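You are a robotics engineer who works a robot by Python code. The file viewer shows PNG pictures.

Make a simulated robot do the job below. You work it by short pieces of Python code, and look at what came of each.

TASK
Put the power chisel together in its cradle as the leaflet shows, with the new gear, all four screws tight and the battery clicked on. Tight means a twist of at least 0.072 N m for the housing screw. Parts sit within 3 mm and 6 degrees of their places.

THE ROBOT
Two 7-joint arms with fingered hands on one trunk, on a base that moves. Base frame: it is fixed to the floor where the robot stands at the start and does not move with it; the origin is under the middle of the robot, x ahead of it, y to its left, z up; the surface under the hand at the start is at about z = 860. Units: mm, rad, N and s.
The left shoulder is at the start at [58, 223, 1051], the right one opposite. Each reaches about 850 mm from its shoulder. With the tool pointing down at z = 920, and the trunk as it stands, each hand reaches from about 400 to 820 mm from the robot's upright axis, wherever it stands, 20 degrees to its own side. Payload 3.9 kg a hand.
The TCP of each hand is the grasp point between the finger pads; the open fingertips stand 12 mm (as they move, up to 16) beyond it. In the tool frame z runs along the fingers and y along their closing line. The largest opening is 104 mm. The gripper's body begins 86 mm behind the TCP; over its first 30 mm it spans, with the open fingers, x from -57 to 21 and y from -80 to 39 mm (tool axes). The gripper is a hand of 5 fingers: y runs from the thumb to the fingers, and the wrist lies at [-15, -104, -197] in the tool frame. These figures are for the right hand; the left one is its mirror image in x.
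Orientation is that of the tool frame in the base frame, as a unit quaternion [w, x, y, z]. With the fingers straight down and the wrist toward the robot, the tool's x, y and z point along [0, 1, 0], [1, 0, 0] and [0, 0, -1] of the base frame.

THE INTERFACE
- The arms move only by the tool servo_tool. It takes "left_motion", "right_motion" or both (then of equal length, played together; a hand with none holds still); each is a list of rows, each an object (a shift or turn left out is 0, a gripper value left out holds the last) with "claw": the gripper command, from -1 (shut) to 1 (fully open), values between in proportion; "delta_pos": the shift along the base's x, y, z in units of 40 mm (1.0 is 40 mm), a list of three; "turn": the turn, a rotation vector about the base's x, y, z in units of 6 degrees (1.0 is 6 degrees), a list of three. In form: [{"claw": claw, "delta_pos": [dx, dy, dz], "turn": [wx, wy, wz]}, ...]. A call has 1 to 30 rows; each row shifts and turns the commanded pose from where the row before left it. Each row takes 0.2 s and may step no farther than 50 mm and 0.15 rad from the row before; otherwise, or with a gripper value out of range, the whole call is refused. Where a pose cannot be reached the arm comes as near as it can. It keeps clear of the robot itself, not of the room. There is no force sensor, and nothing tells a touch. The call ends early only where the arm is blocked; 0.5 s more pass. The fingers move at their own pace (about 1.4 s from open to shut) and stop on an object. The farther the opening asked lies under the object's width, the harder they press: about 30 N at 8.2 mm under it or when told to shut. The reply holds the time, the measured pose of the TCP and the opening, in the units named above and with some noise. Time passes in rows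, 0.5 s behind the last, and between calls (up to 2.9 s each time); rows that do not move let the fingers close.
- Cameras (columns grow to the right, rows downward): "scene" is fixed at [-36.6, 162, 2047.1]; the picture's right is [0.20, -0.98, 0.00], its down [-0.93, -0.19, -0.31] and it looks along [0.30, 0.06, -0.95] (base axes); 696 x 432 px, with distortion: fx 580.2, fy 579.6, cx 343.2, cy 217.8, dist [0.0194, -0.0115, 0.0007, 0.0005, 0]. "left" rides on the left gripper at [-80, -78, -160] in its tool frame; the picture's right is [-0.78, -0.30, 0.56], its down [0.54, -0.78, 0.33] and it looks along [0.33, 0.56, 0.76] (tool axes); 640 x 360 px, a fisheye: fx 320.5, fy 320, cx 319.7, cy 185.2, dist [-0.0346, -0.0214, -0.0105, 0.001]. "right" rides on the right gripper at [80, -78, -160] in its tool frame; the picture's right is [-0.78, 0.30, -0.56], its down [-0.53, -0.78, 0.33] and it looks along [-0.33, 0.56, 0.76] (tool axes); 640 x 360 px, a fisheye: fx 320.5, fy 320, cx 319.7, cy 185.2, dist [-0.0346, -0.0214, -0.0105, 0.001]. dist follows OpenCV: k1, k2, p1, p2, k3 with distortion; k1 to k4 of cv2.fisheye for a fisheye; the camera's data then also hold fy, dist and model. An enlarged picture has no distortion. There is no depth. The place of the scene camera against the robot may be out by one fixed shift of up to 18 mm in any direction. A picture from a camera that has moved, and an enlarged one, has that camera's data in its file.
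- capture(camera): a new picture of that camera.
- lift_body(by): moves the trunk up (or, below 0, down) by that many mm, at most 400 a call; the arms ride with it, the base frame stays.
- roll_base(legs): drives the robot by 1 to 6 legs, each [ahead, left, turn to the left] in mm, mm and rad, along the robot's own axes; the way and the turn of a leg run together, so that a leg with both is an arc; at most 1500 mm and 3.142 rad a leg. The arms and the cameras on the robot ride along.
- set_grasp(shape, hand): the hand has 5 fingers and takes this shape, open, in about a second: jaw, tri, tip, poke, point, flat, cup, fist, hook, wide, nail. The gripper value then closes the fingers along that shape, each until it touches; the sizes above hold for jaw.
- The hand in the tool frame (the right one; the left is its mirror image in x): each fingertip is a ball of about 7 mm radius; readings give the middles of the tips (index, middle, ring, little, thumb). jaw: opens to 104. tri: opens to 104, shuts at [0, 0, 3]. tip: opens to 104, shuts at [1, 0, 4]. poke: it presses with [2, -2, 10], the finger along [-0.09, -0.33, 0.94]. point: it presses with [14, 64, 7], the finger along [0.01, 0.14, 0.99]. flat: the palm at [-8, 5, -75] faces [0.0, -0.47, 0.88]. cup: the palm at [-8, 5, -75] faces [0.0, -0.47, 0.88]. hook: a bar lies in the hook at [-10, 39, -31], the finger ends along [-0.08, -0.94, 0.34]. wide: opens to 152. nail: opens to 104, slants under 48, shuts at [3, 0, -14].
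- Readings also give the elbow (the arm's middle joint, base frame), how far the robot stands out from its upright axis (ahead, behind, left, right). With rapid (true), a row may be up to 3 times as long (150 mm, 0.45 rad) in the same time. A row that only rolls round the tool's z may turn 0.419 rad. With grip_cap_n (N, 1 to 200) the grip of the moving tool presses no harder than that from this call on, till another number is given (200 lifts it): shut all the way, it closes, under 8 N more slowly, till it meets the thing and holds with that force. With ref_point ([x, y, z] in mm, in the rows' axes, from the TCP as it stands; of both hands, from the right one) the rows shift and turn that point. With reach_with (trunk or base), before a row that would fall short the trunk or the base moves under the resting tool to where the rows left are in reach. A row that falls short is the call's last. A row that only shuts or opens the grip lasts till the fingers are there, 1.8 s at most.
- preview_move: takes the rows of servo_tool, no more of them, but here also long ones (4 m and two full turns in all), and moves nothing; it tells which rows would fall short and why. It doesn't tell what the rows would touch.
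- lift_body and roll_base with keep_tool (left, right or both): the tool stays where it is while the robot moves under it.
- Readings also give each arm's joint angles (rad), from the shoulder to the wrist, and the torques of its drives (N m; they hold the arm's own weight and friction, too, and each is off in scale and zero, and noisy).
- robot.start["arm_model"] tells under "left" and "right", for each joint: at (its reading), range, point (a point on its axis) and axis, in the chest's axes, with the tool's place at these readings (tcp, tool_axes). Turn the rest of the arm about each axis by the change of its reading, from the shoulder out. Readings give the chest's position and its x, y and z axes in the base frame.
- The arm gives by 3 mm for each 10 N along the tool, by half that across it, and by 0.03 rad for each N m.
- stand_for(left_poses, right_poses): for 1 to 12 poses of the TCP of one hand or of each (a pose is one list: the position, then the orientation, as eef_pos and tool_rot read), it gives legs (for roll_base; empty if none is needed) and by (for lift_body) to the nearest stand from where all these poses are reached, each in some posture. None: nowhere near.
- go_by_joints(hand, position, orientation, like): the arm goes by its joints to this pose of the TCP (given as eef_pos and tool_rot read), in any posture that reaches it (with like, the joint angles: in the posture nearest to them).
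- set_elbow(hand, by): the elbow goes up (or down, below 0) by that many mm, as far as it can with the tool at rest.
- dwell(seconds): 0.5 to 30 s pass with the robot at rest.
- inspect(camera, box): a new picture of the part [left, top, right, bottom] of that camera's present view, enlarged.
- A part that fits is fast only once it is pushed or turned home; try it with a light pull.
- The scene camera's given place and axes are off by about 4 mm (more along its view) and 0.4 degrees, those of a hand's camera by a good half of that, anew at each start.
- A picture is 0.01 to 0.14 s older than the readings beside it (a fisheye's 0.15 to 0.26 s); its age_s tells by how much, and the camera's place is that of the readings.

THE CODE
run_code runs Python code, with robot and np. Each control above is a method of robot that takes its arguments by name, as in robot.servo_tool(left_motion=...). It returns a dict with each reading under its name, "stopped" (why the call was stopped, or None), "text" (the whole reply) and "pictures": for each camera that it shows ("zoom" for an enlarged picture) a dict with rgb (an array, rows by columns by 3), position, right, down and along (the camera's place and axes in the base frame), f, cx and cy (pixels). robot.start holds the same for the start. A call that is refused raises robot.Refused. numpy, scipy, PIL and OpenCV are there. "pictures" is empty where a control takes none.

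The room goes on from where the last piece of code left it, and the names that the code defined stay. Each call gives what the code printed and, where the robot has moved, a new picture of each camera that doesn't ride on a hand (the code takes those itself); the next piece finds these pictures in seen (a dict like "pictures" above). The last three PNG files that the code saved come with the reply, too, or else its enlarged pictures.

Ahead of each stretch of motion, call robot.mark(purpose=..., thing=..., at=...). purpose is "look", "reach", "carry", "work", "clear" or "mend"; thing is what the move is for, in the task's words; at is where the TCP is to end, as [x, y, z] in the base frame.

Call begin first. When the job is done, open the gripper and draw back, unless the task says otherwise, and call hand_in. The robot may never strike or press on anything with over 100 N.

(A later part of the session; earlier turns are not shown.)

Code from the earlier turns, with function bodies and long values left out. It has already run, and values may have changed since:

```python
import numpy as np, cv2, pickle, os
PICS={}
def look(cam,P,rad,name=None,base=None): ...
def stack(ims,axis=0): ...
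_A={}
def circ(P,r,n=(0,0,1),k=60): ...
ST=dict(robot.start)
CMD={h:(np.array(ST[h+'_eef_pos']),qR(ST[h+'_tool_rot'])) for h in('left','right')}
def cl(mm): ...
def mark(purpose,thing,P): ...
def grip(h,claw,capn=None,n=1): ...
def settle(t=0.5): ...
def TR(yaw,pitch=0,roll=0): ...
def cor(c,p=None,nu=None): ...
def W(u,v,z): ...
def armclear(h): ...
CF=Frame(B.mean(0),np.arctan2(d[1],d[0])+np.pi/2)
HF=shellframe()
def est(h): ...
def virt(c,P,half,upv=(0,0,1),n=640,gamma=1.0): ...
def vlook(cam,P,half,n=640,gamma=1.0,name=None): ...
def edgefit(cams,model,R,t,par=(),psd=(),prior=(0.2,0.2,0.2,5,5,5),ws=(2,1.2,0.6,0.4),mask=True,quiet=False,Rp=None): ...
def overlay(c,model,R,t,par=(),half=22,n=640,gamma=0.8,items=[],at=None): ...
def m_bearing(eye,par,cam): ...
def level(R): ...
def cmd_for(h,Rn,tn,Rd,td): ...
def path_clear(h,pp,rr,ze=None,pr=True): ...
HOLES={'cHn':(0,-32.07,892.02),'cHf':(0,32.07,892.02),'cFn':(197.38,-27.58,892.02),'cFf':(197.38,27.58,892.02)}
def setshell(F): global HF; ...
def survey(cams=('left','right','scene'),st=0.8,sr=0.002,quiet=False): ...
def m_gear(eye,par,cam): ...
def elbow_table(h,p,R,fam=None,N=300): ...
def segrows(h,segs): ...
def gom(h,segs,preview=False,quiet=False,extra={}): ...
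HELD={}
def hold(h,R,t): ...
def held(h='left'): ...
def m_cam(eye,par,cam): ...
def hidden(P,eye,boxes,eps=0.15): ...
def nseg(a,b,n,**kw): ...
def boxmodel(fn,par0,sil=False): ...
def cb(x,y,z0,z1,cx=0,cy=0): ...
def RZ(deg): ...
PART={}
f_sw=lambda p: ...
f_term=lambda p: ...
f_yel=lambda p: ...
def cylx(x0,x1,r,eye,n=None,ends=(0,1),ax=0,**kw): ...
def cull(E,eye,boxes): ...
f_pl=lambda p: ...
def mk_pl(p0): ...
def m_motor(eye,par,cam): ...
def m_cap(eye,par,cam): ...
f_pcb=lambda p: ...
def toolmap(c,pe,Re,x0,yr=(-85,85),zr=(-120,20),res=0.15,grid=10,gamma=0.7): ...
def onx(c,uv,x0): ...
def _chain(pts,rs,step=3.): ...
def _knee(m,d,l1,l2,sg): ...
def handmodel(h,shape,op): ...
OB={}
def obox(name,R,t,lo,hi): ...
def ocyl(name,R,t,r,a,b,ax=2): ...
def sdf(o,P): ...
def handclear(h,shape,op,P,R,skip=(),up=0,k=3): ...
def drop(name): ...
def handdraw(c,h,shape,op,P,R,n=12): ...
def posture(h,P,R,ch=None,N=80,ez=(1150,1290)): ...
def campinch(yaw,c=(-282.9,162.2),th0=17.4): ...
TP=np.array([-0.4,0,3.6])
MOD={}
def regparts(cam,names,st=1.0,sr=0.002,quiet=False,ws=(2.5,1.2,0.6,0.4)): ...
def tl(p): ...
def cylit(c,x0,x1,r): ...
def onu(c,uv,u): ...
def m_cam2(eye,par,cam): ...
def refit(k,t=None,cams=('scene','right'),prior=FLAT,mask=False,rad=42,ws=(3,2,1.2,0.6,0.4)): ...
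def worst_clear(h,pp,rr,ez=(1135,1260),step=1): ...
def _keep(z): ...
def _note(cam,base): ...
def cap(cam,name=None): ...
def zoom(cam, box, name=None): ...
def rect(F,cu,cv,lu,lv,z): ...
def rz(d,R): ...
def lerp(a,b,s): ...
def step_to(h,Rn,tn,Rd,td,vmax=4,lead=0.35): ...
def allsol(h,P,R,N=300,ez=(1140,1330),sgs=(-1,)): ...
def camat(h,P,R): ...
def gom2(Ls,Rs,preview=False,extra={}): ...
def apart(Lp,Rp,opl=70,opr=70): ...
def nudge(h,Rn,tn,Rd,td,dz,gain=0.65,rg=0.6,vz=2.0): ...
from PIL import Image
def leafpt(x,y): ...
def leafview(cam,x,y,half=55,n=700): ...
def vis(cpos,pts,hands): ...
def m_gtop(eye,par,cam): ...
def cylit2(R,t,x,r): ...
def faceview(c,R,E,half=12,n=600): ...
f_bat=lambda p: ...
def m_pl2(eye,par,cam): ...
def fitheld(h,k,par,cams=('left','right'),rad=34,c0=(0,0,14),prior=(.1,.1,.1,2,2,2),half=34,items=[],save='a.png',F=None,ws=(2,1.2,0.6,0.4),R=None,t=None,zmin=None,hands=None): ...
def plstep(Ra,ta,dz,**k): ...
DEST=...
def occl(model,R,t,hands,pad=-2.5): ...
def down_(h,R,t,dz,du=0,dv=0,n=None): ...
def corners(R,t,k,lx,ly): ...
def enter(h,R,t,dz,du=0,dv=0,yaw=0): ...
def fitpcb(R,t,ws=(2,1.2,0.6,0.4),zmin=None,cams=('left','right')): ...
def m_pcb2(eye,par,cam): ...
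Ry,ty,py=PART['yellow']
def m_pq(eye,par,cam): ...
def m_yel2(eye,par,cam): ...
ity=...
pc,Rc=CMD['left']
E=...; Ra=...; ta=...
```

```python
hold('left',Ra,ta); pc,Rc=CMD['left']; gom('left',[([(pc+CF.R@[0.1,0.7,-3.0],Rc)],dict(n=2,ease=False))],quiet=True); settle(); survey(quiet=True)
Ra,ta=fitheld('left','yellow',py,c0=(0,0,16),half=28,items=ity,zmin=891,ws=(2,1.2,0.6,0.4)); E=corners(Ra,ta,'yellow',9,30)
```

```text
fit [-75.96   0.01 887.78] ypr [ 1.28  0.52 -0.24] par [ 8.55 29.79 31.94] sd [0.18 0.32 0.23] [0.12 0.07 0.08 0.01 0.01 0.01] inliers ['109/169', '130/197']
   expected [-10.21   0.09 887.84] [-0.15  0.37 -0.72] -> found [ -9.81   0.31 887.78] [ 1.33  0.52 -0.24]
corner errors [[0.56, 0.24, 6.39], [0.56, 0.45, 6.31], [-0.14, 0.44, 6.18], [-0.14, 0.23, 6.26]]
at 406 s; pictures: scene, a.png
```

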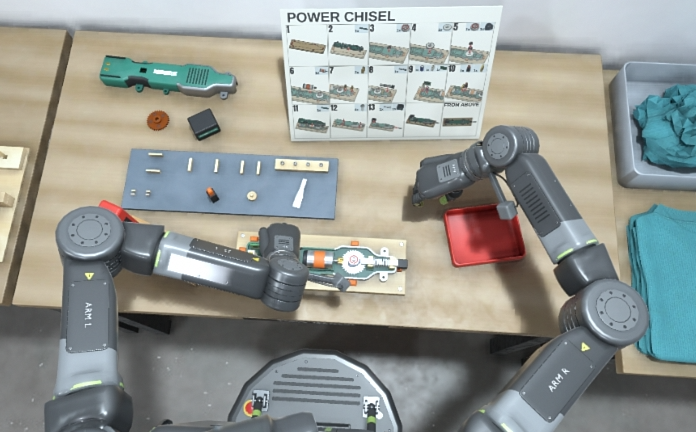

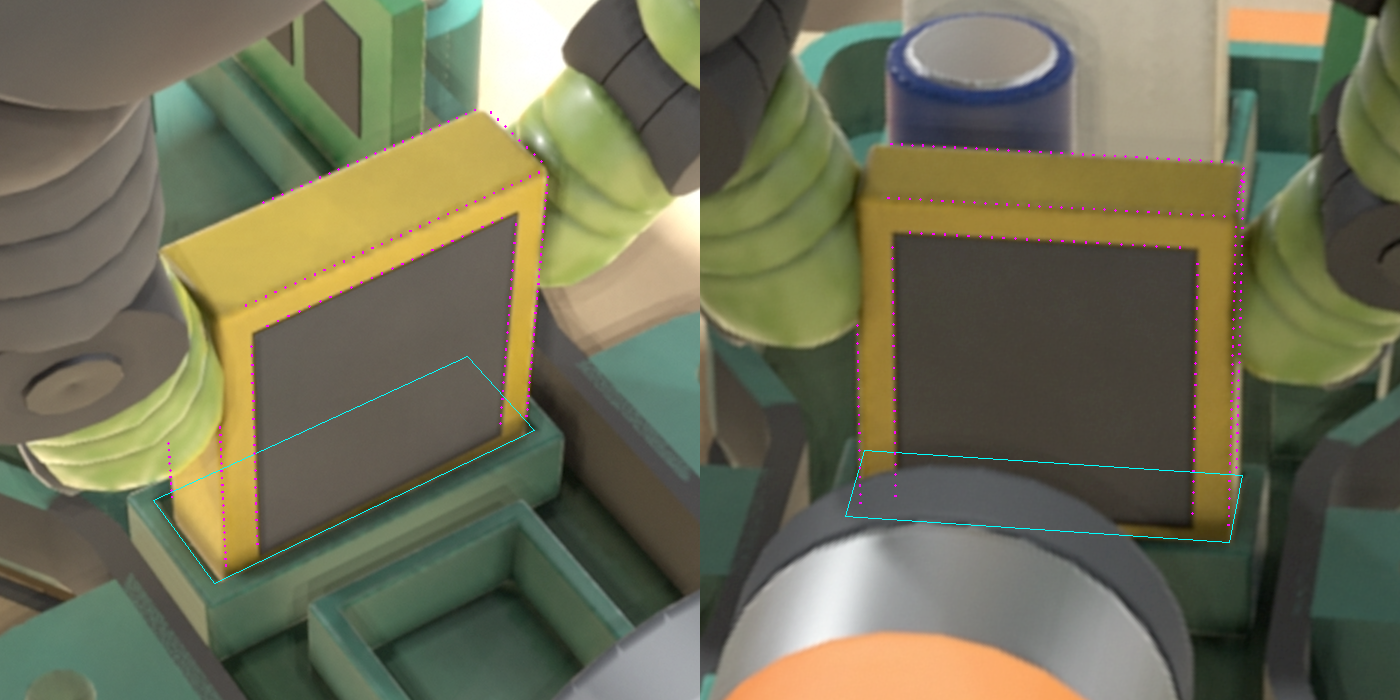

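```python
mark('carry','yellow block',CMD['left'][0]-[0,0,5.5])
hold('left',Ra,ta); pc,Rc=CMD['left']; gom('left',[([(pc+CF.R@[-0.1,-0.1,-5.5],Rc)],dict(n=3,ease=False))],quiet=True)
PART['yellow']=(HF.R.copy(),DEST['yellow'].copy(),py); obox('yellow',HF.R,DEST['yellow'],[-4.8,-15.3,0],[4.8,15.3,32.3])
Rs,ts,ps=PART['switch']; print(OB['motor.b'][2:],HF.l(OB['motor.b'][2]))
for yw,pi,ro in((-52.5,8,0),(-52.5,12,-10),(-52.5,12,0),(-52.5,12,10),(-52.5,18,5),(127.5,0,0),(127.5,0,-15),(127.5,8,-15),(127.5,-8,-15),(127.5,0,-25)):
    R=TR(yw,pi,ro); P=ts+[0,0,27]-R@TP; print(yw,pi,ro,'wrist',CF.l(P+R@[15,-104,-197]).round(0),handclear('left','tip',14,P,R,k=1)); allsol('left',P,R,ez=(1170,1280))
    R=TR(0,pi,ro); P=DEST['switch']+[0,0,27]-R@TP; print('   place',handclear('left','tip',26,P,R,up=30,k=2))
```

```text
(array([225.97, 248.88, 902.97]), (17.1, 0), (-60, 0)) [ 92.93   0.08 902.97]
-52.5 8 0 wrist [-307.   96. 1110.] [(-1.7, 'switch.b', 'thumb')]
  elbow [-471. -152. 1173.] clr -2 margin 1.04 [ 1.21  0.83 -1.47  1.48  1.51 -0.89 -0.34]
  elbow [-469. -139. 1214.] clr 6 margin 0.77 [ 1.42  0.82 -1.79  1.48  1.67 -0.74 -0.34]
  elbow [-456. -124. 1257.] clr 15 margin 0.44 [ 1.63  0.77 -2.12  1.48  1.89 -0.58 -0.4 ]
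   place [(9.5, 'yellow', 'thumb'), (12.9, 'motor.b', 'index')]
-52.5 12 -10 wrist [-317.  131. 1109.] [(-2.1, 'switch.b', 'thumb')]
  elbow [-451. -133. 1172.] clr 3 margin 0.97 [ 1.24  0.75 -1.47  1.28  1.71 -1.04 -0.43]
  elbow [-449. -121. 1214.] clr 15 margin 0.75 [ 1.44  0.74 -1.81  1.28  1.94 -0.88 -0.48]
  elbow [-434. -107. 1257.] clr 28 margin 0.40 [ 1.63  0.68 -2.17  1.28  2.24 -0.73 -0.6 ]
   place [(8.9, 'yellow', 'thumb'), (12.8, 'motor.b', 'index')]
-52.5 12 0 wrist [-295.  105. 1115.] [(-2.1, 'switch.b', 'thumb')]
  elbow [-461. -141. 1177.] clr 4 margin 1.05 [ 1.25  0.79 -1.5   1.45  1.5  -0.96 -0.31]
  elbow [-457. -126. 1228.] clr 18 margin 0.68 [ 1.49  0.77 -1.89  1.45  1.7  -0.77 -0.32]
   place [(9.5, 'yellow', 'thumb'), (12.8, 'motor.b', 'index')]
-52.5 12 10 wrist [-274.   77. 1115.] [(-2.1, 'switch.b', 'thumb')]
  elbow [-468. -148. 1176.] clr 4 margin 0.92 [ 1.23  0.82 -1.51  1.59  1.24 -0.93 -0.17]
  elbow [-464. -133. 1224.] clr 18 margin 0.70 [ 1.48  0.8  -1.86  1.59  1.36 -0.75 -0.11]
  elbow [-449. -119. 1267.] clr 27 margin 0.40 [ 1.67  0.74 -2.16  1.59  1.48 -0.59 -0.07]
   place [(9.6, 'yellow', 'thumb'), (12.7, 'motor.b', 'index')]
-52.5 18 5 wrist [-266.  105. 1120.] [(-2.8, 'switch.b', 'thumb')]
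  elbow [-449. -130. 1177.] clr 12 margin 0.95 [ 1.26  0.75 -1.51  1.47  1.35 -1.06 -0.23]
  elbow [-441. -112. 1241.] clr 34 margin 0.60 [ 1.56  0.71 -1.97  1.47  1.58 -0.82 -0.2 ]
   place [(9.5, 'yellow', 'thumb'), (12.7, 'motor.b', 'index')]
127.5 0 0 wrist [-146.  180. 1098.] [(-1.5, 'switch.b', 'thumb')]
  elbow [-312.  -61. 1174.] clr 46 margin 0.06 [ 1.33  0.28 -1.63  0.93  1.3  -1.95  2.89]
  elbow [-297.  -49. 1226.] clr 63 margin 0.10 [ 1.52  0.22 -2.09  0.93  1.71 -1.74  2.9 ]
   place [(9.7, 'yellow', 'thumb'), (13.0, 'motor.b', 'index')]
127.5 0 -15 wrist [-115.  139. 1087.] [(-1.5, 'switch.b', 'thumb')]
   place [(8.0, 'yellow', 'thumb'), (13.0, 'motor.b', 'index')]
127.5 8 -15 wrist [-137.  123. 1099.] [(-1.7, 'switch.b', 'thumb')]
  elbow [-322.  -54. 1262.] clr 52 margin 0.01 [ 1.64  0.29 -2.22  1.29  1.62 -1.51 -2.99]
   place [(8.2, 'yellow', 'thumb'), (12.9, 'motor.b', 'index')]
127.5 -8 -15 wrist [ -95.  155. 1070.] [(-1.6, 'switch.b', 'thumb')]
   place [(8.0, 'yellow', 'thumb'), (13.2, 'motor.b', 'index')]
127.5 0 -25 wrist [ -95.  114. 1072.] [(-1.5, 'switch.b', 'thumb')]
  elbow [-319.  -63. 1173.] clr 47 margin 0.06 [ 1.33  0.3  -1.77  1.23  1.11 -1.93 -2.94]
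  elbow [-294.  -48. 1233.] clr 54 margin 0.13 [ 1.55  0.21 -2.16  1.23  1.45 -1.7  -2.87]
   place [(6.4, 'yellow', 'thumb'), (11.0, 'pcb', 'ring')]
at 407 s; pictures: scene
```

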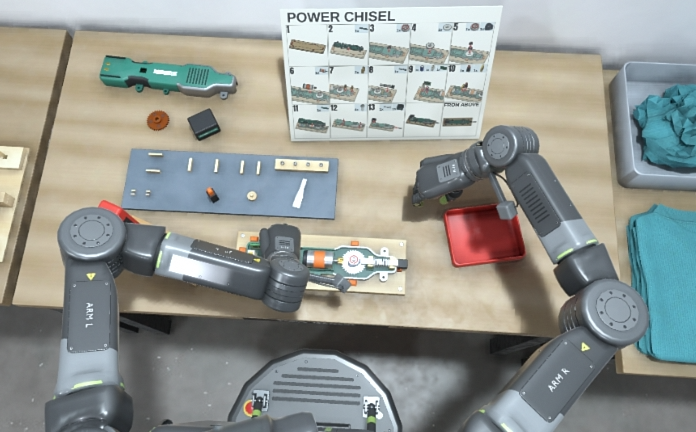

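```python
print(_A['left'][5])
for yw,pi,ro in((122,0,0),(122,4,0),(122,0,8),(122,4,8),(124,4,12)):
    R=TR(yw,pi,ro); P=ts+[0,0,27]-R@TP; print(yw,pi,ro,'wrist',CF.l(P+R@[15,-104,-197]).round(0),handclear('left','tip',30,P,R,k=2,up=30)); allsol('left',P,R,ez=(1150,1280)); allsol('left',P+[0,0,50],R,ez=(1190,1260))
RS=TR(123,3,8); PS=ts+[0,0,27]-RS@TP
pc,Rc=CMD['left']
segs=[([(pc+[0,0,16],Rc)],dict(n=1,ease=False)),([(pc+[0,0,45],rz(4,Rc)),(W(-130,70,978),TR(50,2,10)),(PS+[0,0,68]+CF.R@[10,-4,0],TR(112,3,8)),(PS+[0,0,44],RS)],dict(vmax=30,wmax=0.14,claw=(cl(32),0.3,0.8)))]
pp,rr=gom('left',segs,preview=True); path_clear('left',np.r_[pp,[PS]],np.r_[rr,[RS]]); worst_clear('left',pp,rr,ez=(1150,1260));
```

```text
[[-1.15  2.97]
 [-0.4   2.57]
 [-2.57  2.57]
 [ 0.03  2.51]
 [-2.86  2.86]
 [-2.01  2.01]
 [-3.    3.  ]]
122 0 0 wrist [-142.  171. 1098.] [(2.8, 'switch.k', 'middle'), (6.4, 'switch.b', 'thumb')]
  elbow [-318.  -68. 1156.] clr 34 margin 0.00 [ 1.26  0.29 -1.49  0.99  1.12 -2.01  2.8 ]
  elbow [-315.  -57. 1197.] clr 62 margin 0.15 [ 1.41  0.28 -1.82  0.99  1.42 -1.86  2.85]
  elbow [-295.  -48. 1240.] clr 64 margin 0.15 [ 1.57  0.21 -2.19  0.99  1.74 -1.68  2.85]
  elbow [-330.  -59. 1205.] clr 64 margin 0.00 [ 1.42  0.33 -1.65  1.08  1.34 -2.01  2.86]
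122 4 0 wrist [-154.  164. 1104.] [(2.6, 'switch.k', 'middle'), (6.3, 'switch.b', 'thumb')]
  elbow [-336.  -72. 1160.] clr 30 margin 0.05 [ 1.27  0.35 -1.5   1.07  1.17 -1.96  2.84]
  elbow [-331.  -59. 1208.] clr 62 margin 0.12 [ 1.45  0.33 -1.86  1.07  1.48 -1.78  2.88]
  elbow [-309.  -51. 1252.] clr 62 margin 0.13 [ 1.61  0.25 -2.22  1.07  1.78 -1.59  2.87]
  elbow [-346.  -67. 1193.] clr 58 margin 0.00 [ 1.38  0.38 -1.54  1.15  1.28 -2.01  2.87]
  elbow [-341.  -60. 1236.] clr 62 margin 0.11 [ 1.54  0.37 -1.84  1.15  1.52 -1.85  2.9 ]
122 0 8 wrist [-157.  195. 1098.] [(3.4, 'switch.k', 'middle'), (6.4, 'switch.b', 'thumb')]
  elbow [-303.  -62. 1162.] clr 42 margin 0.00 [ 1.28  0.25 -1.51  0.82  1.21 -2.01  2.64]
  elbow [-297.  -52. 1203.] clr 69 margin 0.16 [ 1.44  0.22 -1.92  0.82  1.58 -1.85  2.68]
  elbow [-316.  -55. 1210.] clr 69 margin 0.00 [ 1.45  0.29 -1.7   0.92  1.44 -2.01  2.7 ]
122 4 8 wrist [-169.  187. 1105.] [(3.2, 'switch.k', 'middle'), (6.3, 'switch.b', 'thumb')]
  elbow [-321.  -70. 1152.] clr 29 margin 0.00 [ 1.24  0.3  -1.4   0.92  1.15 -2.01  2.66]
  elbow [-319.  -57. 1201.] clr 62 margin 0.18 [ 1.42  0.3  -1.83  0.92  1.53 -1.82  2.7 ]
  elbow [-299.  -49. 1242.] clr 66 margin 0.32 [ 1.58  0.22 -2.22  0.92  1.88 -1.65  2.68]
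  elbow [-335.  -62. 1200.] clr 64 margin 0.00 [ 1.41  0.35 -1.58  1.    1.38 -2.01  2.72]
124 4 12 wrist [-178.  201. 1103.] [(3.3, 'switch.k', 'middle'), (6.3, 'switch.b', 'thumb')]
  elbow [-311.  -66. 1157.] clr 34 margin 0.00 [ 1.26  0.27 -1.42  0.8   1.21 -2.01  2.6 ]
  elbow [-307.  -55. 1201.] clr 65 margin 0.17 [ 1.43  0.26 -1.87  0.8   1.62 -1.83  2.63]
  elbow [-283.  -46. 1243.] clr 68 margin 0.23 [ 1.58  0.17 -2.34  0.8   2.04 -1.65  2.58]
  elbow [-325.  -58. 1204.] clr 68 margin 0.00 [ 1.42  0.32 -1.62  0.9   1.46 -2.01  2.66]
  elbow [-312.  -51. 1253.] clr 68 margin 0.19 [ 1.6   0.27 -2.07  0.9   1.84 -1.82  2.65]
18 rows: every row is in reach
clr [49. 55. 60. 63. 63. 62. 62. 61. 62. 68. 73. 77. 80. 78. 74. 71. 69. 67. 67. 48.] 
margin [0.32 0.29 0.25 0.17 0.11 0.07 0.04 0.01 0.   0.   0.   0.   0.   0.   0.   0.   0.   0.01 0.02 0.1 ] 
elbow z [1177. 1185. 1192. 1196. 1195. 1195. 1194. 1193. 1195. 1203. 1209. 1213. 1216. 1218. 1219. 1219. 1217. 1208. 1203. 1181.] 
q end [ 1.35  0.29 -1.66  0.89  1.39 -1.91  2.7 ]
worst clr [44. 54. 63. 74. 39. 45. 51. 57. 62. 68. 73. 77. 79. 78. 74. 71. 69. 67. 67.]
at 407 s; pictures: scene
```

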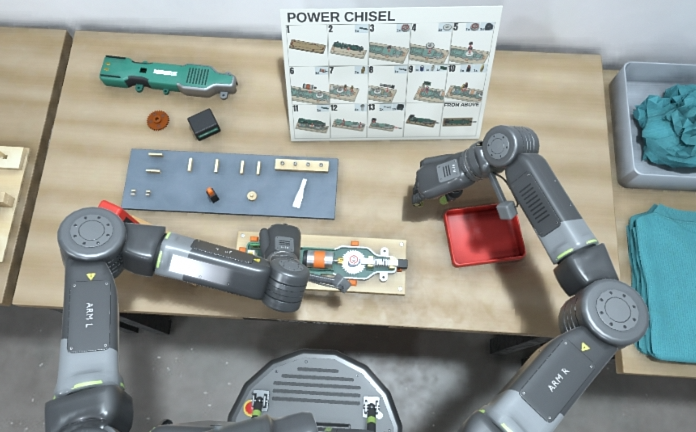

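```python
RS=TR(123,4,6); PS=ts+[0,0,27]-RS@TP
segs=[([(pc+[0,0,16],Rc)],dict(n=1,ease=False)),([(pc+[0,0,38],rz(3,Rc)),(W(-135,75,965),TR(45,10,-2)),(PS+[0,0,60]+CF.R@[14,-6,0],TR(108,10,4)),(PS+[0,0,42],RS)],dict(vmax=30,wmax=0.14,claw=(cl(32),0.3,0.8)))]
pp,rr=gom('left',segs,preview=True); path_clear('left',np.r_[pp,[PS]],np.r_[rr,[RS]]); worst_clear('left',pp,rr,ez=(1170,1260));
print([handclear('left','tip',36,p,R,k=1)[0] for p,R in zip(pp,rr)])
```

```text
19 rows: every row is in reach
clr [49. 55. 60. 60. 58. 58. 59. 61. 63. 60. 58. 56. 53. 50. 48. 49. 51. 55. 56. 56. 39.] 
margin [0.32 0.29 0.26 0.21 0.19 0.2  0.21 0.23 0.24 0.19 0.15 0.11 0.08 0.04 0.01 0.   0.   0.   0.   0.   0.08] 
elbow z [1177. 1185. 1192. 1192. 1190. 1188. 1187. 1185. 1182. 1181. 1179. 1178. 1176. 1175. 1173. 1176. 1182. 1190. 1191. 1191. 1172.] 
q end [ 1.31  0.32 -1.57  0.95  1.3  -1.93  2.74]
worst clr [86. 54. 63. 70. 74. 79. 76. 75. 76. 59. 64. 60. 50. 48. 48. 49. 51. 55. 65. 56.]
[(0.8, 'yellow', 'thumb'), (4.5, 'yellow', 'thumb'), (16.4, 'yellow', 'index'), (28.2, 'yellow', 'index'), (33.3, 'yellow', 'thumb'), (37.8, 'yellow', 'thumb'), (40.9, 'pcb', 'thumb'), (46.3, 'pcb', 'thumb'), (53.8, 'pcb', 'thumb'), (60.1, 'pcb', 'thumb'), (60.2, 'switch.k', 'index'), (48.6, 'switch.k', 'index'), (38.4, 'switch.k', 'index'), (31.1, 'switch.k', 'index'), (26.8, 'switch.k', 'index'), (24.5, 'switch.k', 'index'), (24.6, 'switch.k', 'index'), (22.5, 'switch.k', 'index'), (18.8, 'switch.k', 'index'), (17.7, 'switch.k', 'index')]
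at 407 s; pictures: scene
```

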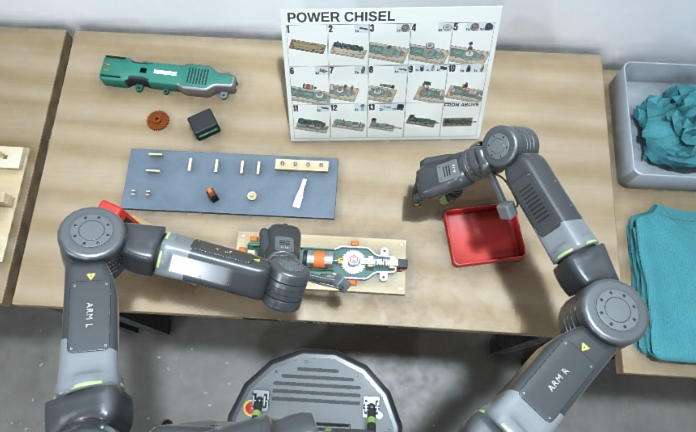

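```python
mark('clear','yellow block',pc+[0,0,40]); grip('left',cl(41))
mark('reach','switch',PS)
gom('left',segs); settle(); print('arm clear',armclear('left'))
regparts('left',['switch','bat'])
pe,Re=est('left'); tips=[pe+Re@np.array(t) for t in ST['left_fingertips']]; print([Rs.T@(tips[i]-ts) for i in(0,4)])
Image.fromarray(vlook('left',ts+[0,0,35],45,n=700)['rgb']).save('b.png')
survey(('right','scene'))
Ra,ta=fitheld('left','yellow',py,cams=('scene','right'),c0=(0,0,20),half=30,R=HF.R,t=DEST['yellow'],prior=(.05,.05,.05,1,1,2),items=ity,zmin=891,ws=(1.2,0.6,0.4)); PART['yellow']=(Ra,ta,py)
Image.fromarray(cap('left')['rgb']).save('c.png')
```

```text
left t 408.4 uvz [-75.61   1.53 908.3 ] yaw 0.70 err [ 0.74  0.41 -0.47] [-0.26  0.02 -0.28] open 39.2 tip stopped None
   q [ 1.35  0.34 -1.84  2.02  0.66 -1.69  1.69] tau [13.81  0.18  4.85  1.25 -0.66 -0.54 -0.03] elbow [-335.  -69. 1176.]
   tips [[-0.1, 28.9, 4.7], [9.2, -4.0, -48.0], [24.8, -6.3, -57.4], [36.3, -8.1, -63.6], [-0.4, -28.8, 2.7]]
left t 412.7 uvz [-237.17  129.88  942.8 ] yaw 122.77 err [1.08 0.96 0.16] [-0.33 -0.2  -0.26] open 31.2 tip stopped None
   q [ 1.5   0.33 -1.81  1.02  1.55 -1.89  2.78] tau [17.83  1.13  4.   -0.22 -0.23 -0.82  0.01] elbow [-336.  -58. 1226.]
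   tips [[0.0, 23.6, 5.1], [7.9, -3.8, -48.4], [25.1, -5.4, -54.7], [35.7, -8.4, -62.4], [0.1, -24.9, 3.3]]
arm clear 64.70481911451635
  left true [-236.93  129.33  942.46] yaw 122.64 true-cmd [ 1.33  0.41 -0.18] switch 188/317 bat 138/318
[array([ 0.94, 22.11, 65.77]), array([ -3.06, -25.99,  70.86])]
  right true [216.31 110.12 974.52] yaw 100.00 true-cmd [ 1.31  0.12 -0.48] boltBR 0.01 boltFR 0.01 cHn 0.03 cHf 0.02 cFn 0.02 cFf 0.01
  shell [-66.15  -0.36] -0.035 deg cHn 0.02 cHf 0.00 cFn 0.01 cFf 0.02
fit [-76.25  -0.3  882.01] ypr [ 0.37 -0.12 -0.  ] par [ 8.55 29.79 31.94] sd [0.18 0.24 0.15] [0.11 0.08 0.04 0.01 0.01 0.01] inliers ['119/221', '187/215']
   expected [-10.02   0.02 881.5 ] [0. 0. 0.] -> found [-10.1    0.06 882.01] [ 0.4  -0.12 -0.  ]
at 413 s; pictures: scene, b.png, a.png, c.png
```

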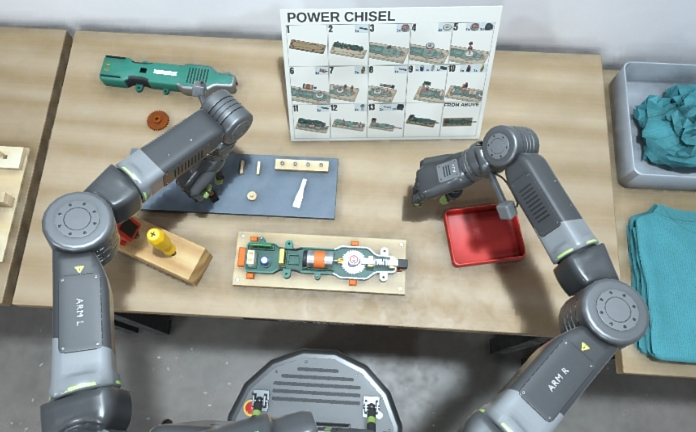

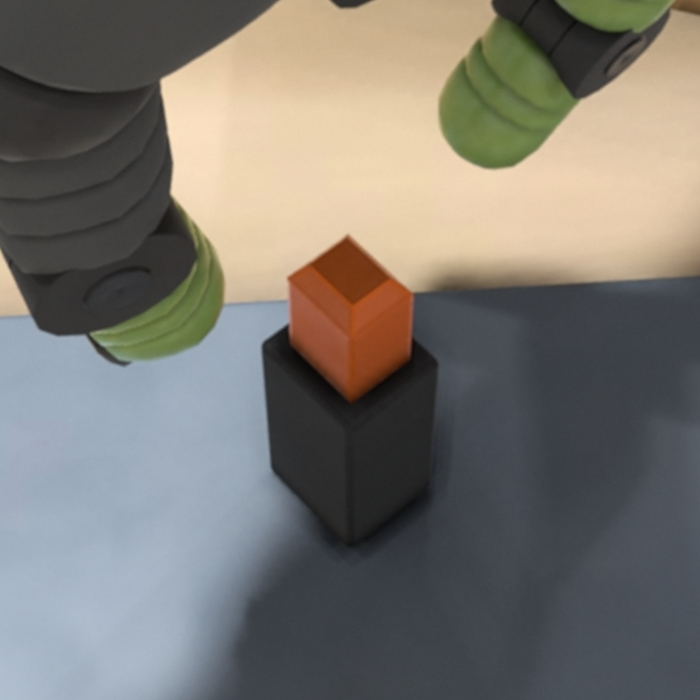

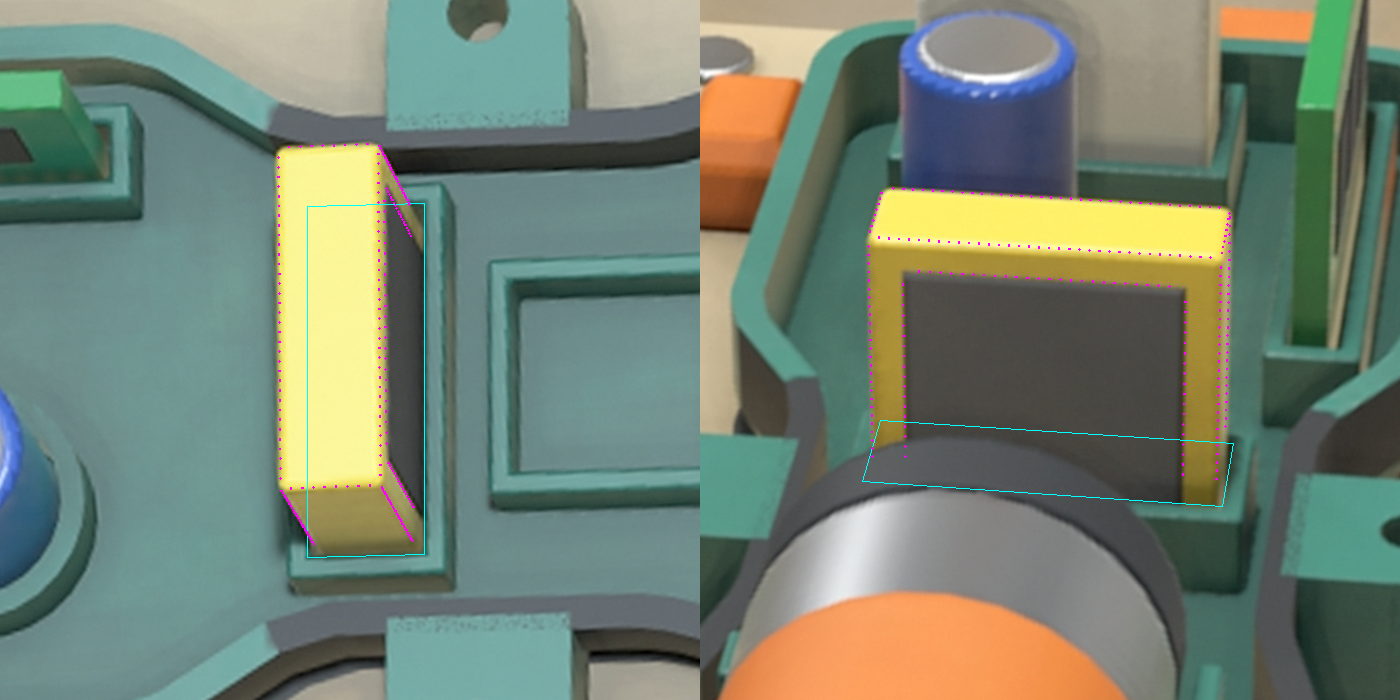

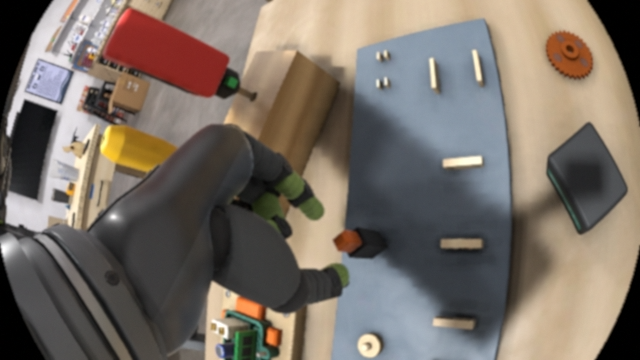

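```python
look('left',W(-369,17,1000),105,'L50drv'); look('left',W(-369,17,945),40,'L50drvlo'); look('left',W(-291,-8,990),80,'L50ydrv')
stack([Image.fromarray(virt(cor(PICS[n]),P,h_,n=700)['rgb']) for n,P,h_ in(('L50drv',W(-369,17,1000),100),('L50drvlo',W(-369,17,945),36))],1).save('b.png')
Cs=ts+[0,0,26]; cs=[cor(look(c,Cs,36)) for c in('left','right','scene')]
Rs2,ts2,ps2=edgefit(cs,occl(MOD['switch'],Rs,ts,['left']),Rs,ts,ps,psd=[1,1,.3,1,1,.5],prior=(.005,.005,.05,1,1,.3),ws=(1.2,0.6,0.4))
stack([overlay(c,MOD['switch'],Rs2,ts2,ps2,half=32,n=600,at=Cs,gamma=0.55) for c in cs],1).save('a.png')
```

```text
fit [-237.96  129.11  870.07] ypr [126.76   0.09  -0.06] par [16.93 15.52 34.11 11.28 10.07 49.86] sd [0.08 0.09 0.21] [0.04 0.04 0.06 0.07 0.05 0.09 0.1  0.08 0.13] inliers ['201/316', '179/274', '126/199']
at 413 s; pictures: b.png, a.png
```

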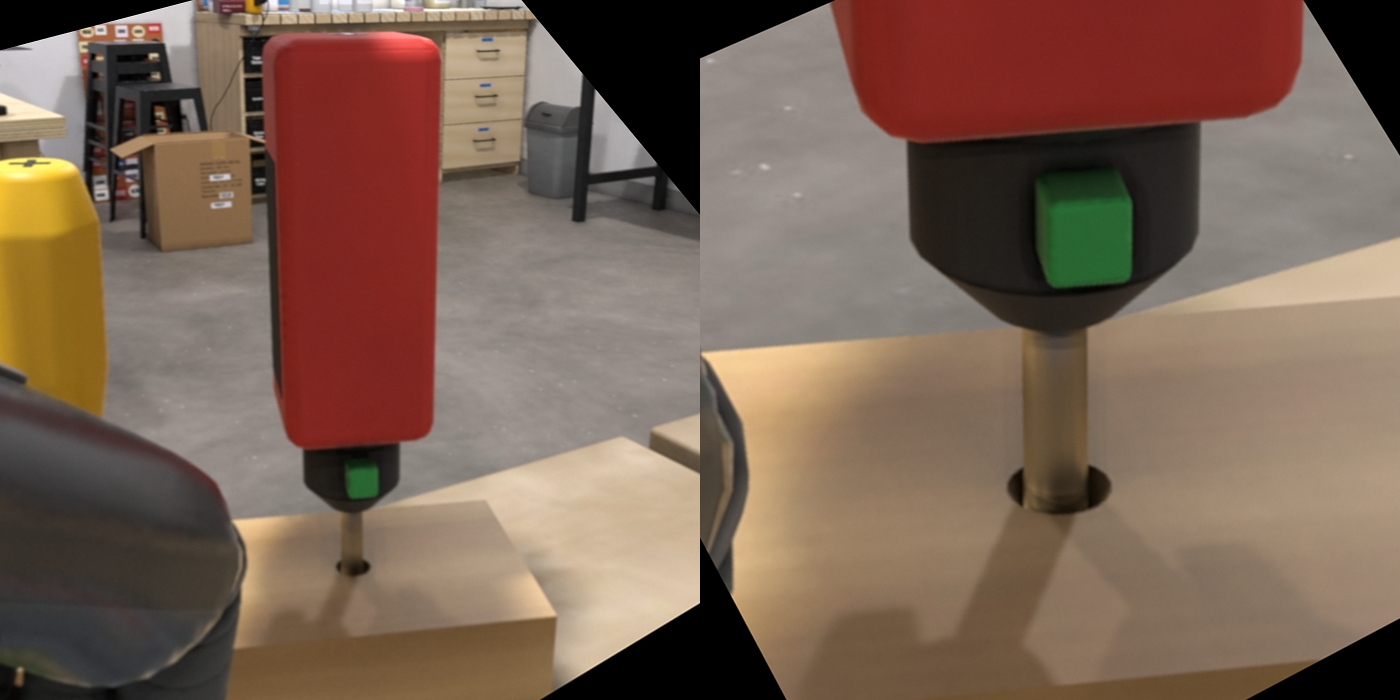

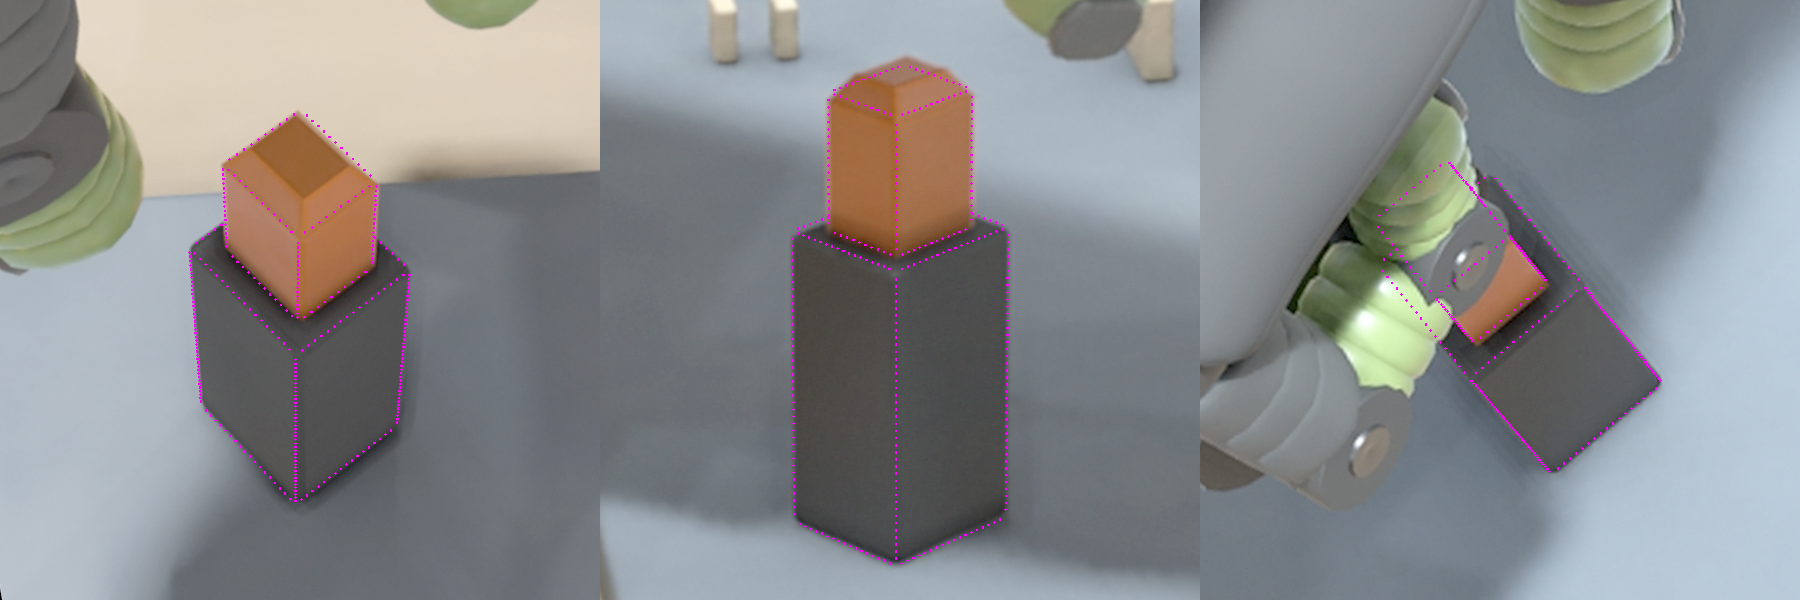

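```python
Rs,ts,ps=Rs2,ts2,ps2; PART['switch']=(Rs,ts,ps)
pe,Re=est('left'); tips=[pe+Re@np.array(t) for t in ST['left_fingertips']]; m=Rs.T@((tips[0]+tips[4])/2-ts); print(m)
pc,Rc=CMD['left']; P1=pc+Rs@[-0.7*m[0],-0.7*m[1],27.5-m[2]]; R1=rz(1.5,Rc)
gom('left',[([(P1+[0,0,22],R1),(P1,R1)],dict(vmax=13,claw=(cl(27),0.3,1)))]); settle(); print('arm clear',armclear('left'))
regparts('left',['switch','bat'])
pe,Re=est('left'); tips=[pe+Re@np.array(t) for t in ST['left_fingertips']]; e=[Rs.T@(tips[i]-ts) for i in(0,4)]; print(e)
m=(e[0]+e[1])/2
stack([Image.fromarray(vlook(c,ts+[0,0,30],38,n=700,gamma=0.7)['rgb']) for c in('left','right')],1).save('a.png')
```

```text
[-1.12 -1.91 68.27]
left t 414.6 uvz [-239.38  129.29  900.7 ] yaw 124.10 err [ 0.35  0.57 -1.17] [-0.32 -0.03 -0.42] open 25.0 tip stopped None
   q [ 1.42  0.3  -1.81  0.94  1.52 -1.83  2.77] tau [18.34  0.25  3.69 -0.77 -0.11 -0.99  0.02] elbow [-323.  -60. 1199.]
   tips [[0.5, 19.5, 3.6], [7.9, -3.8, -48.4], [25.1, -5.4, -54.7], [35.7, -8.4, -62.4], [0.6, -20.9, 3.3]]
arm clear 62.298366779163175
  left true [-238.54  129.68  900.87] yaw 123.99 true-cmd [ 1.19  0.97 -1.01] switch 205/298 bat 139/260
[array([ 0.8 , 19.33, 25.99]), array([ -1.22, -20.91,  28.97])]
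at 415 s; pictures: scene, a.png
```

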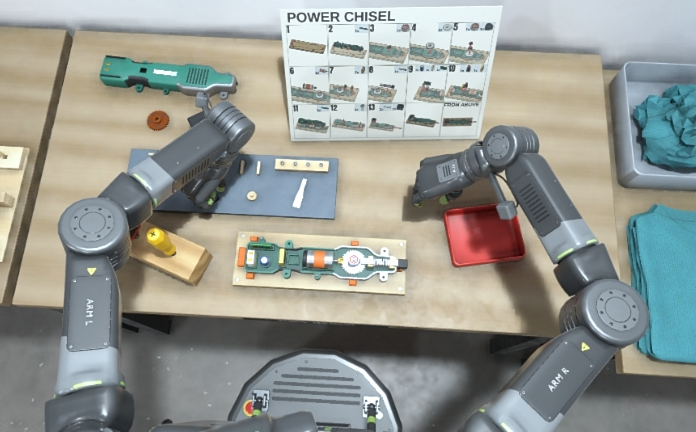

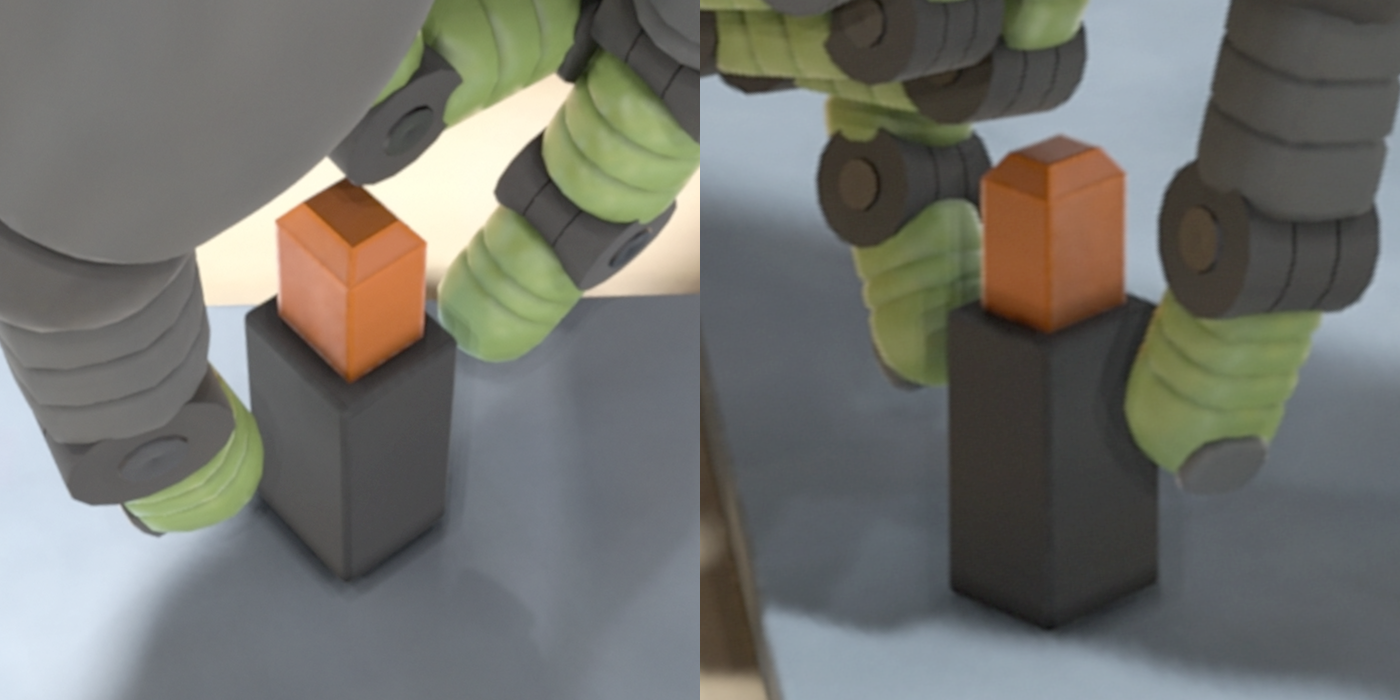

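```python
grip('left',-1,6); settle(); regparts('left',['switch','bat'])
Ra,ta=fitheld('left','switch',ps,cams=('left','right'),c0=(0,0,26),half=36,R=Rs,t=ts,F=CF,prior=(.1,.1,.1,2,2,1))
hold('left',Ra,ta); drop('switch'); pc,Rc=CMD['left']
td=DEST['switch']+[0,0,19]; P1,R1=cmd_for('left',Ra,ta,HF.R,td)
segs=[([(pc+[0,0,14],Rc)],dict(n=2,ease=False)),([(pc+[0,0,45]+CF.R@[6,-3,0],rz(-8,Rc)),(W(-150,75,972),TR(55,8,0)),(P1+[0,0,44]+CF.R@[-8,8,0],rz(5,R1)),(P1+[0,0,22],R1),(P1,R1)],dict(vmax=30,wmax=0.14))]
pp,rr=gom('left',segs,preview=True); o=path_clear('left',pp,rr); w=worst_clear('left',pp,rr,ez=(1170,1260))
bt=np.array([CF.l(p+R@HELD['left'][1]) for p,R in zip(pp,rr)]); print(bt.round(0)[-9:])
```

```text
left t 417.1 uvz [-239.25  129.47  901.2 ] yaw 124.10 err [ 0.47  0.76 -0.67] [-0.32 -0.03 -0.42] open 5.7 tip stopped None
   q [ 1.42  0.3  -1.81  0.94  1.52 -1.83  2.77] tau [16.74  0.41  2.96 -0.81 -0.14 -0.75 -0.05] elbow [-323.  -60. 1199.]
   tips [[-1.1, 10.8, 4.4], [7.4, -3.6, -57.8], [24.9, -6.1, -63.6], [36.7, -6.3, -69.9], [-0.1, -15.4, 3.8]]
  left true [-239.39  129.51  901.71] yaw 123.73 true-cmd [ 0.34  0.8  -0.16] switch 76/221 bat 107/255
fit [-236.38  131.32  870.33] ypr [123.55  -0.06  -2.56] par [16.93 15.53 34.11 11.28 10.07 49.86] sd [0.11 0.12 0.38] [0.06 0.05 0.07 0.01 0.01 0.01 0.01 0.01 0.01] inliers ['125/180', '101/177']
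   expected [-237.96  129.11  870.07] [126.76   0.09  -0.06] -> found [-236.38  131.32  870.33] [123.55  -0.06  -2.56]
20 rows: every row is in reach
clr [ 61.  64.  64.  64.  65.  66.  67.  69.  72.  76.  80.  85.  93. 103. 116. 129. 143. 147. 143. 130. 123.] 
margin [0.18 0.17 0.16 0.14 0.14 0.16 0.19 0.22 0.25 0.29 0.33 0.37 0.39 0.41 0.42 0.44 0.46 0.44 0.41 0.43 0.44] 
elbow z [1201. 1205. 1208. 1218. 1232. 1239. 1246. 1251. 1256. 1260. 1264. 1266. 1270. 1273. 1277. 1280. 1284. 1287. 1282. 1269. 1262.] 
q end [ 1.63  0.29 -2.05  2.07  0.8  -1.44  1.96]
worst clr [64. 64. 64. 46. 59. 60. 60. 58. 55. 50. 52. 58. 67. 58. 78. 83. 71. 53. 75. 59. 52.]
[[-134.   67.  942.]
 [-121.   57.  943.]
 [-107.   46.  943.]
 [ -93.   34.  944.]
 [ -79.   23.  944.]
 [ -67.   12.  945.]
 [ -56.    1.  933.]
 [ -54.   -1.  911.]
 [ -54.   -1.  901.]]
at 418 s; pictures: scene, a.png
```

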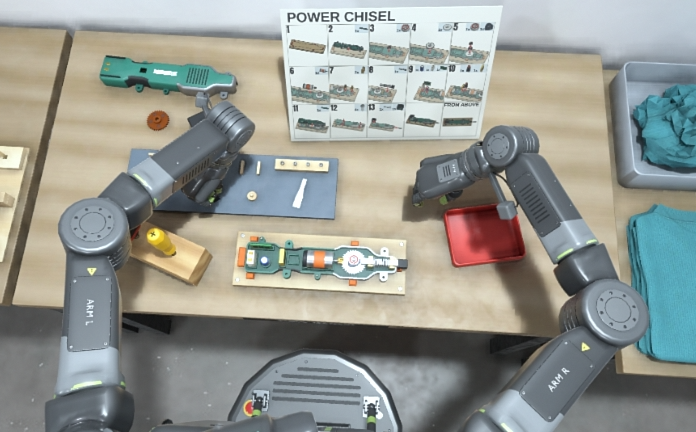

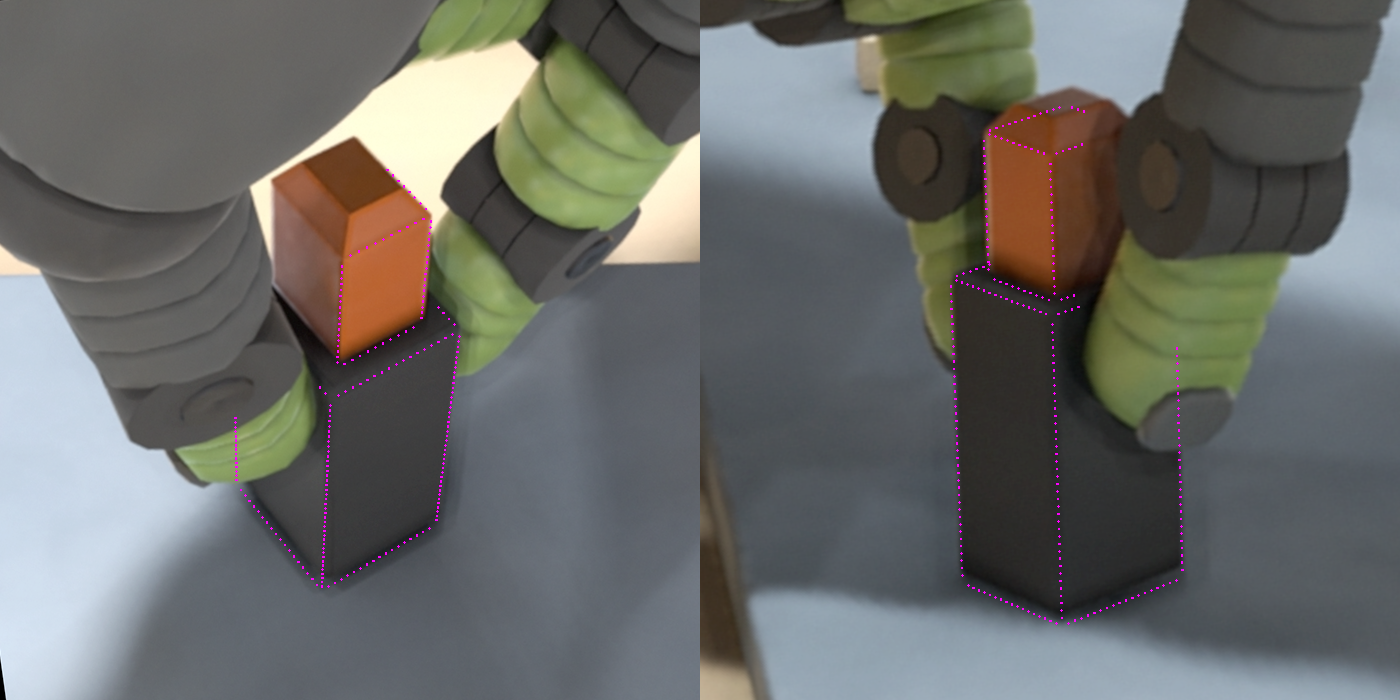

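```python
mark('carry','switch',P1-[0,0,18])
gom('left',segs); settle(); survey(); print(armclear('left'))
its_=[(rect(HF,12.1,0,19.2,17.2,890),'cyan')]
Ra,ta=fitheld('left','switch',ps,c0=(0,0,18),half=38,items=its_,ws=(2,1.2,0.6,0.4)); E=corners(Ra,ta,'switch',18,16)
```

```text
left t 422.1 uvz [-54.42   1.33 931.5 ] yaw 0.89 err [-0.21  0.38 -0.66] [-0.21 -0.04 -0.03] open 5.8 tip stopped None
   q [ 1.65  0.27 -2.06  2.07  0.83 -1.43  1.97] tau [13.96  0.79  4.44  0.34 -0.73 -0.53  0.01] elbow [-316.  -49. 1266.]
   tips [[-1.1, 10.8, 4.4], [7.7, -1.7, -57.9], [25.8, -4.3, -66.3], [36.3, -5.9, -71.0], [-2.1, -15.1, 3.5]]
  left true [-54.11   2.22 931.45] yaw 0.76 true-cmd [ 0.11  1.27 -0.71] boltBR 0.06 cFn 0.01 cFf 0.05
  right true [216.41 110.36 974.54] yaw 100.02 true-cmd [ 1.41  0.36 -0.46] boltBR 0.03 boltFR 0.02 cHf 0.01 cFn 0.02 cFf 0.03
  shell [-66.19  -0.32] -0.043 deg cFn 0.04 cFf 0.06
127.82280686818757
fit [-53.45   0.44 899.47] ypr [ 3.93 -0.32 -0.26] par [16.93 15.53 34.11 11.28 10.07 49.86] sd [0.1  0.2  0.24] [0.11 0.05 0.09 0.01 0.01 0.01 0.01 0.01 0.01] inliers ['90/161', '141/228']
   expected [ 12.08   0.17 899.97] [ 0.63 -0.31 -0.51] -> found [ 12.74   0.77 899.47] [ 3.97 -0.32 -0.26]
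corner errors [[1.19, 0.18, 17.95], [1.15, 1.43, 18.05], [0.04, 1.39, 17.98], [0.09, 0.15, 17.88]]
at 423 s; pictures: scene, a.png
```

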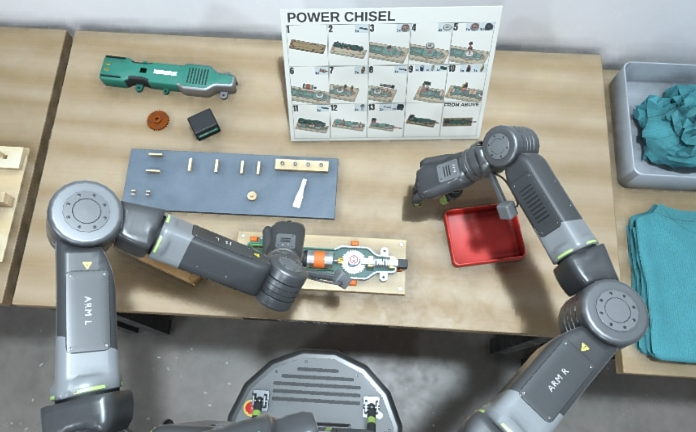

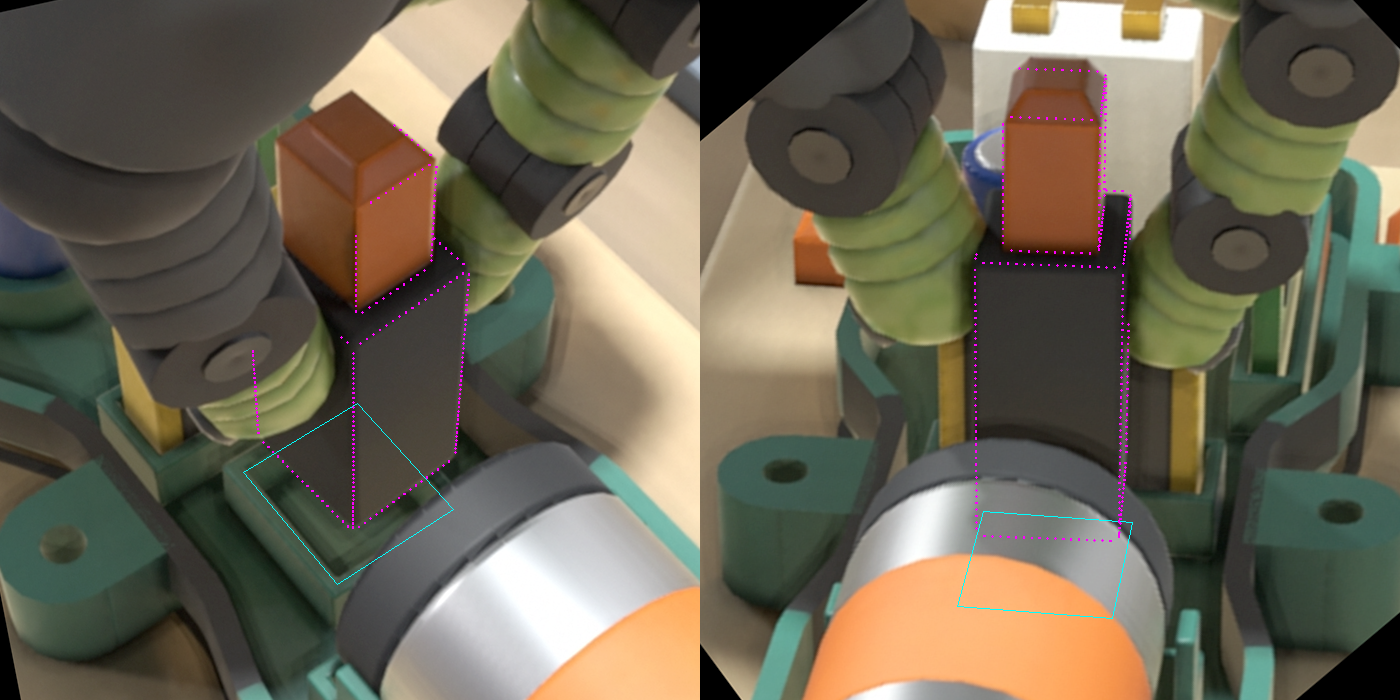

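```python
nudge('left',Ra,ta,HF.R,DEST['switch'],7.6,gain=0.6,rg=0.65,vz=3.5); survey()
Ra,ta=fitheld('left','switch',ps,c0=(0,0,18),half=38,items=its_,ws=(2,1.2,0.6,0.4)); E=corners(Ra,ta,'switch',18,16)
hol=[(circ(HF.w(HOLES[k]),2.7,np.array([0,0,1.])),'red') for k in('cHn','cHf')]
c=cor(look('left',HF.w([5,0,890]),44)); overlay(c,MOD['switch'],Ra,ta,ps,half=38,n=1100,at=HF.w([5,0,890]),items=its_+hol+[(rect(HF,12.1,0,23.2,21.2,890),'yellow')]).save('b.png')
```

```text
left true [-54.06   1.67 923.25] yaw -2.14 true-cmd [ 0.3   1.27 -1.32] boltBR 0.02 cFn 0.03 cFf 0.05
  right true [216.51 110.31 974.43] yaw 100.04 true-cmd [ 1.51  0.31 -0.57] boltBR 0.02 boltFR 0.01 cFn 0.02 cFf 0.03
  shell [-66.17  -0.53] 0.019 deg cFn 0.01 cFf 0.06
fit [-53.91   0.23 891.41] ypr [0.9  0.12 0.15] par [16.94 15.52 34.11 11.28 10.07 49.85] sd [0.13 0.15 0.29] [0.09 0.07 0.09 0.01 0.01 0.01 0.01 0.01 0.01] inliers ['93/179', '103/208']
   expected [ 12.4    0.61 891.25] [0.99 0.17 0.14] -> found [ 12.26   0.76 891.41] [0.88 0.12 0.15]
corner errors [[0.28, 0.44, 9.91], [0.28, 0.72, 9.87], [0.03, 0.72, 9.91], [0.03, 0.44, 9.95]]
at 424 s; pictures: scene, a.png, b.png
```

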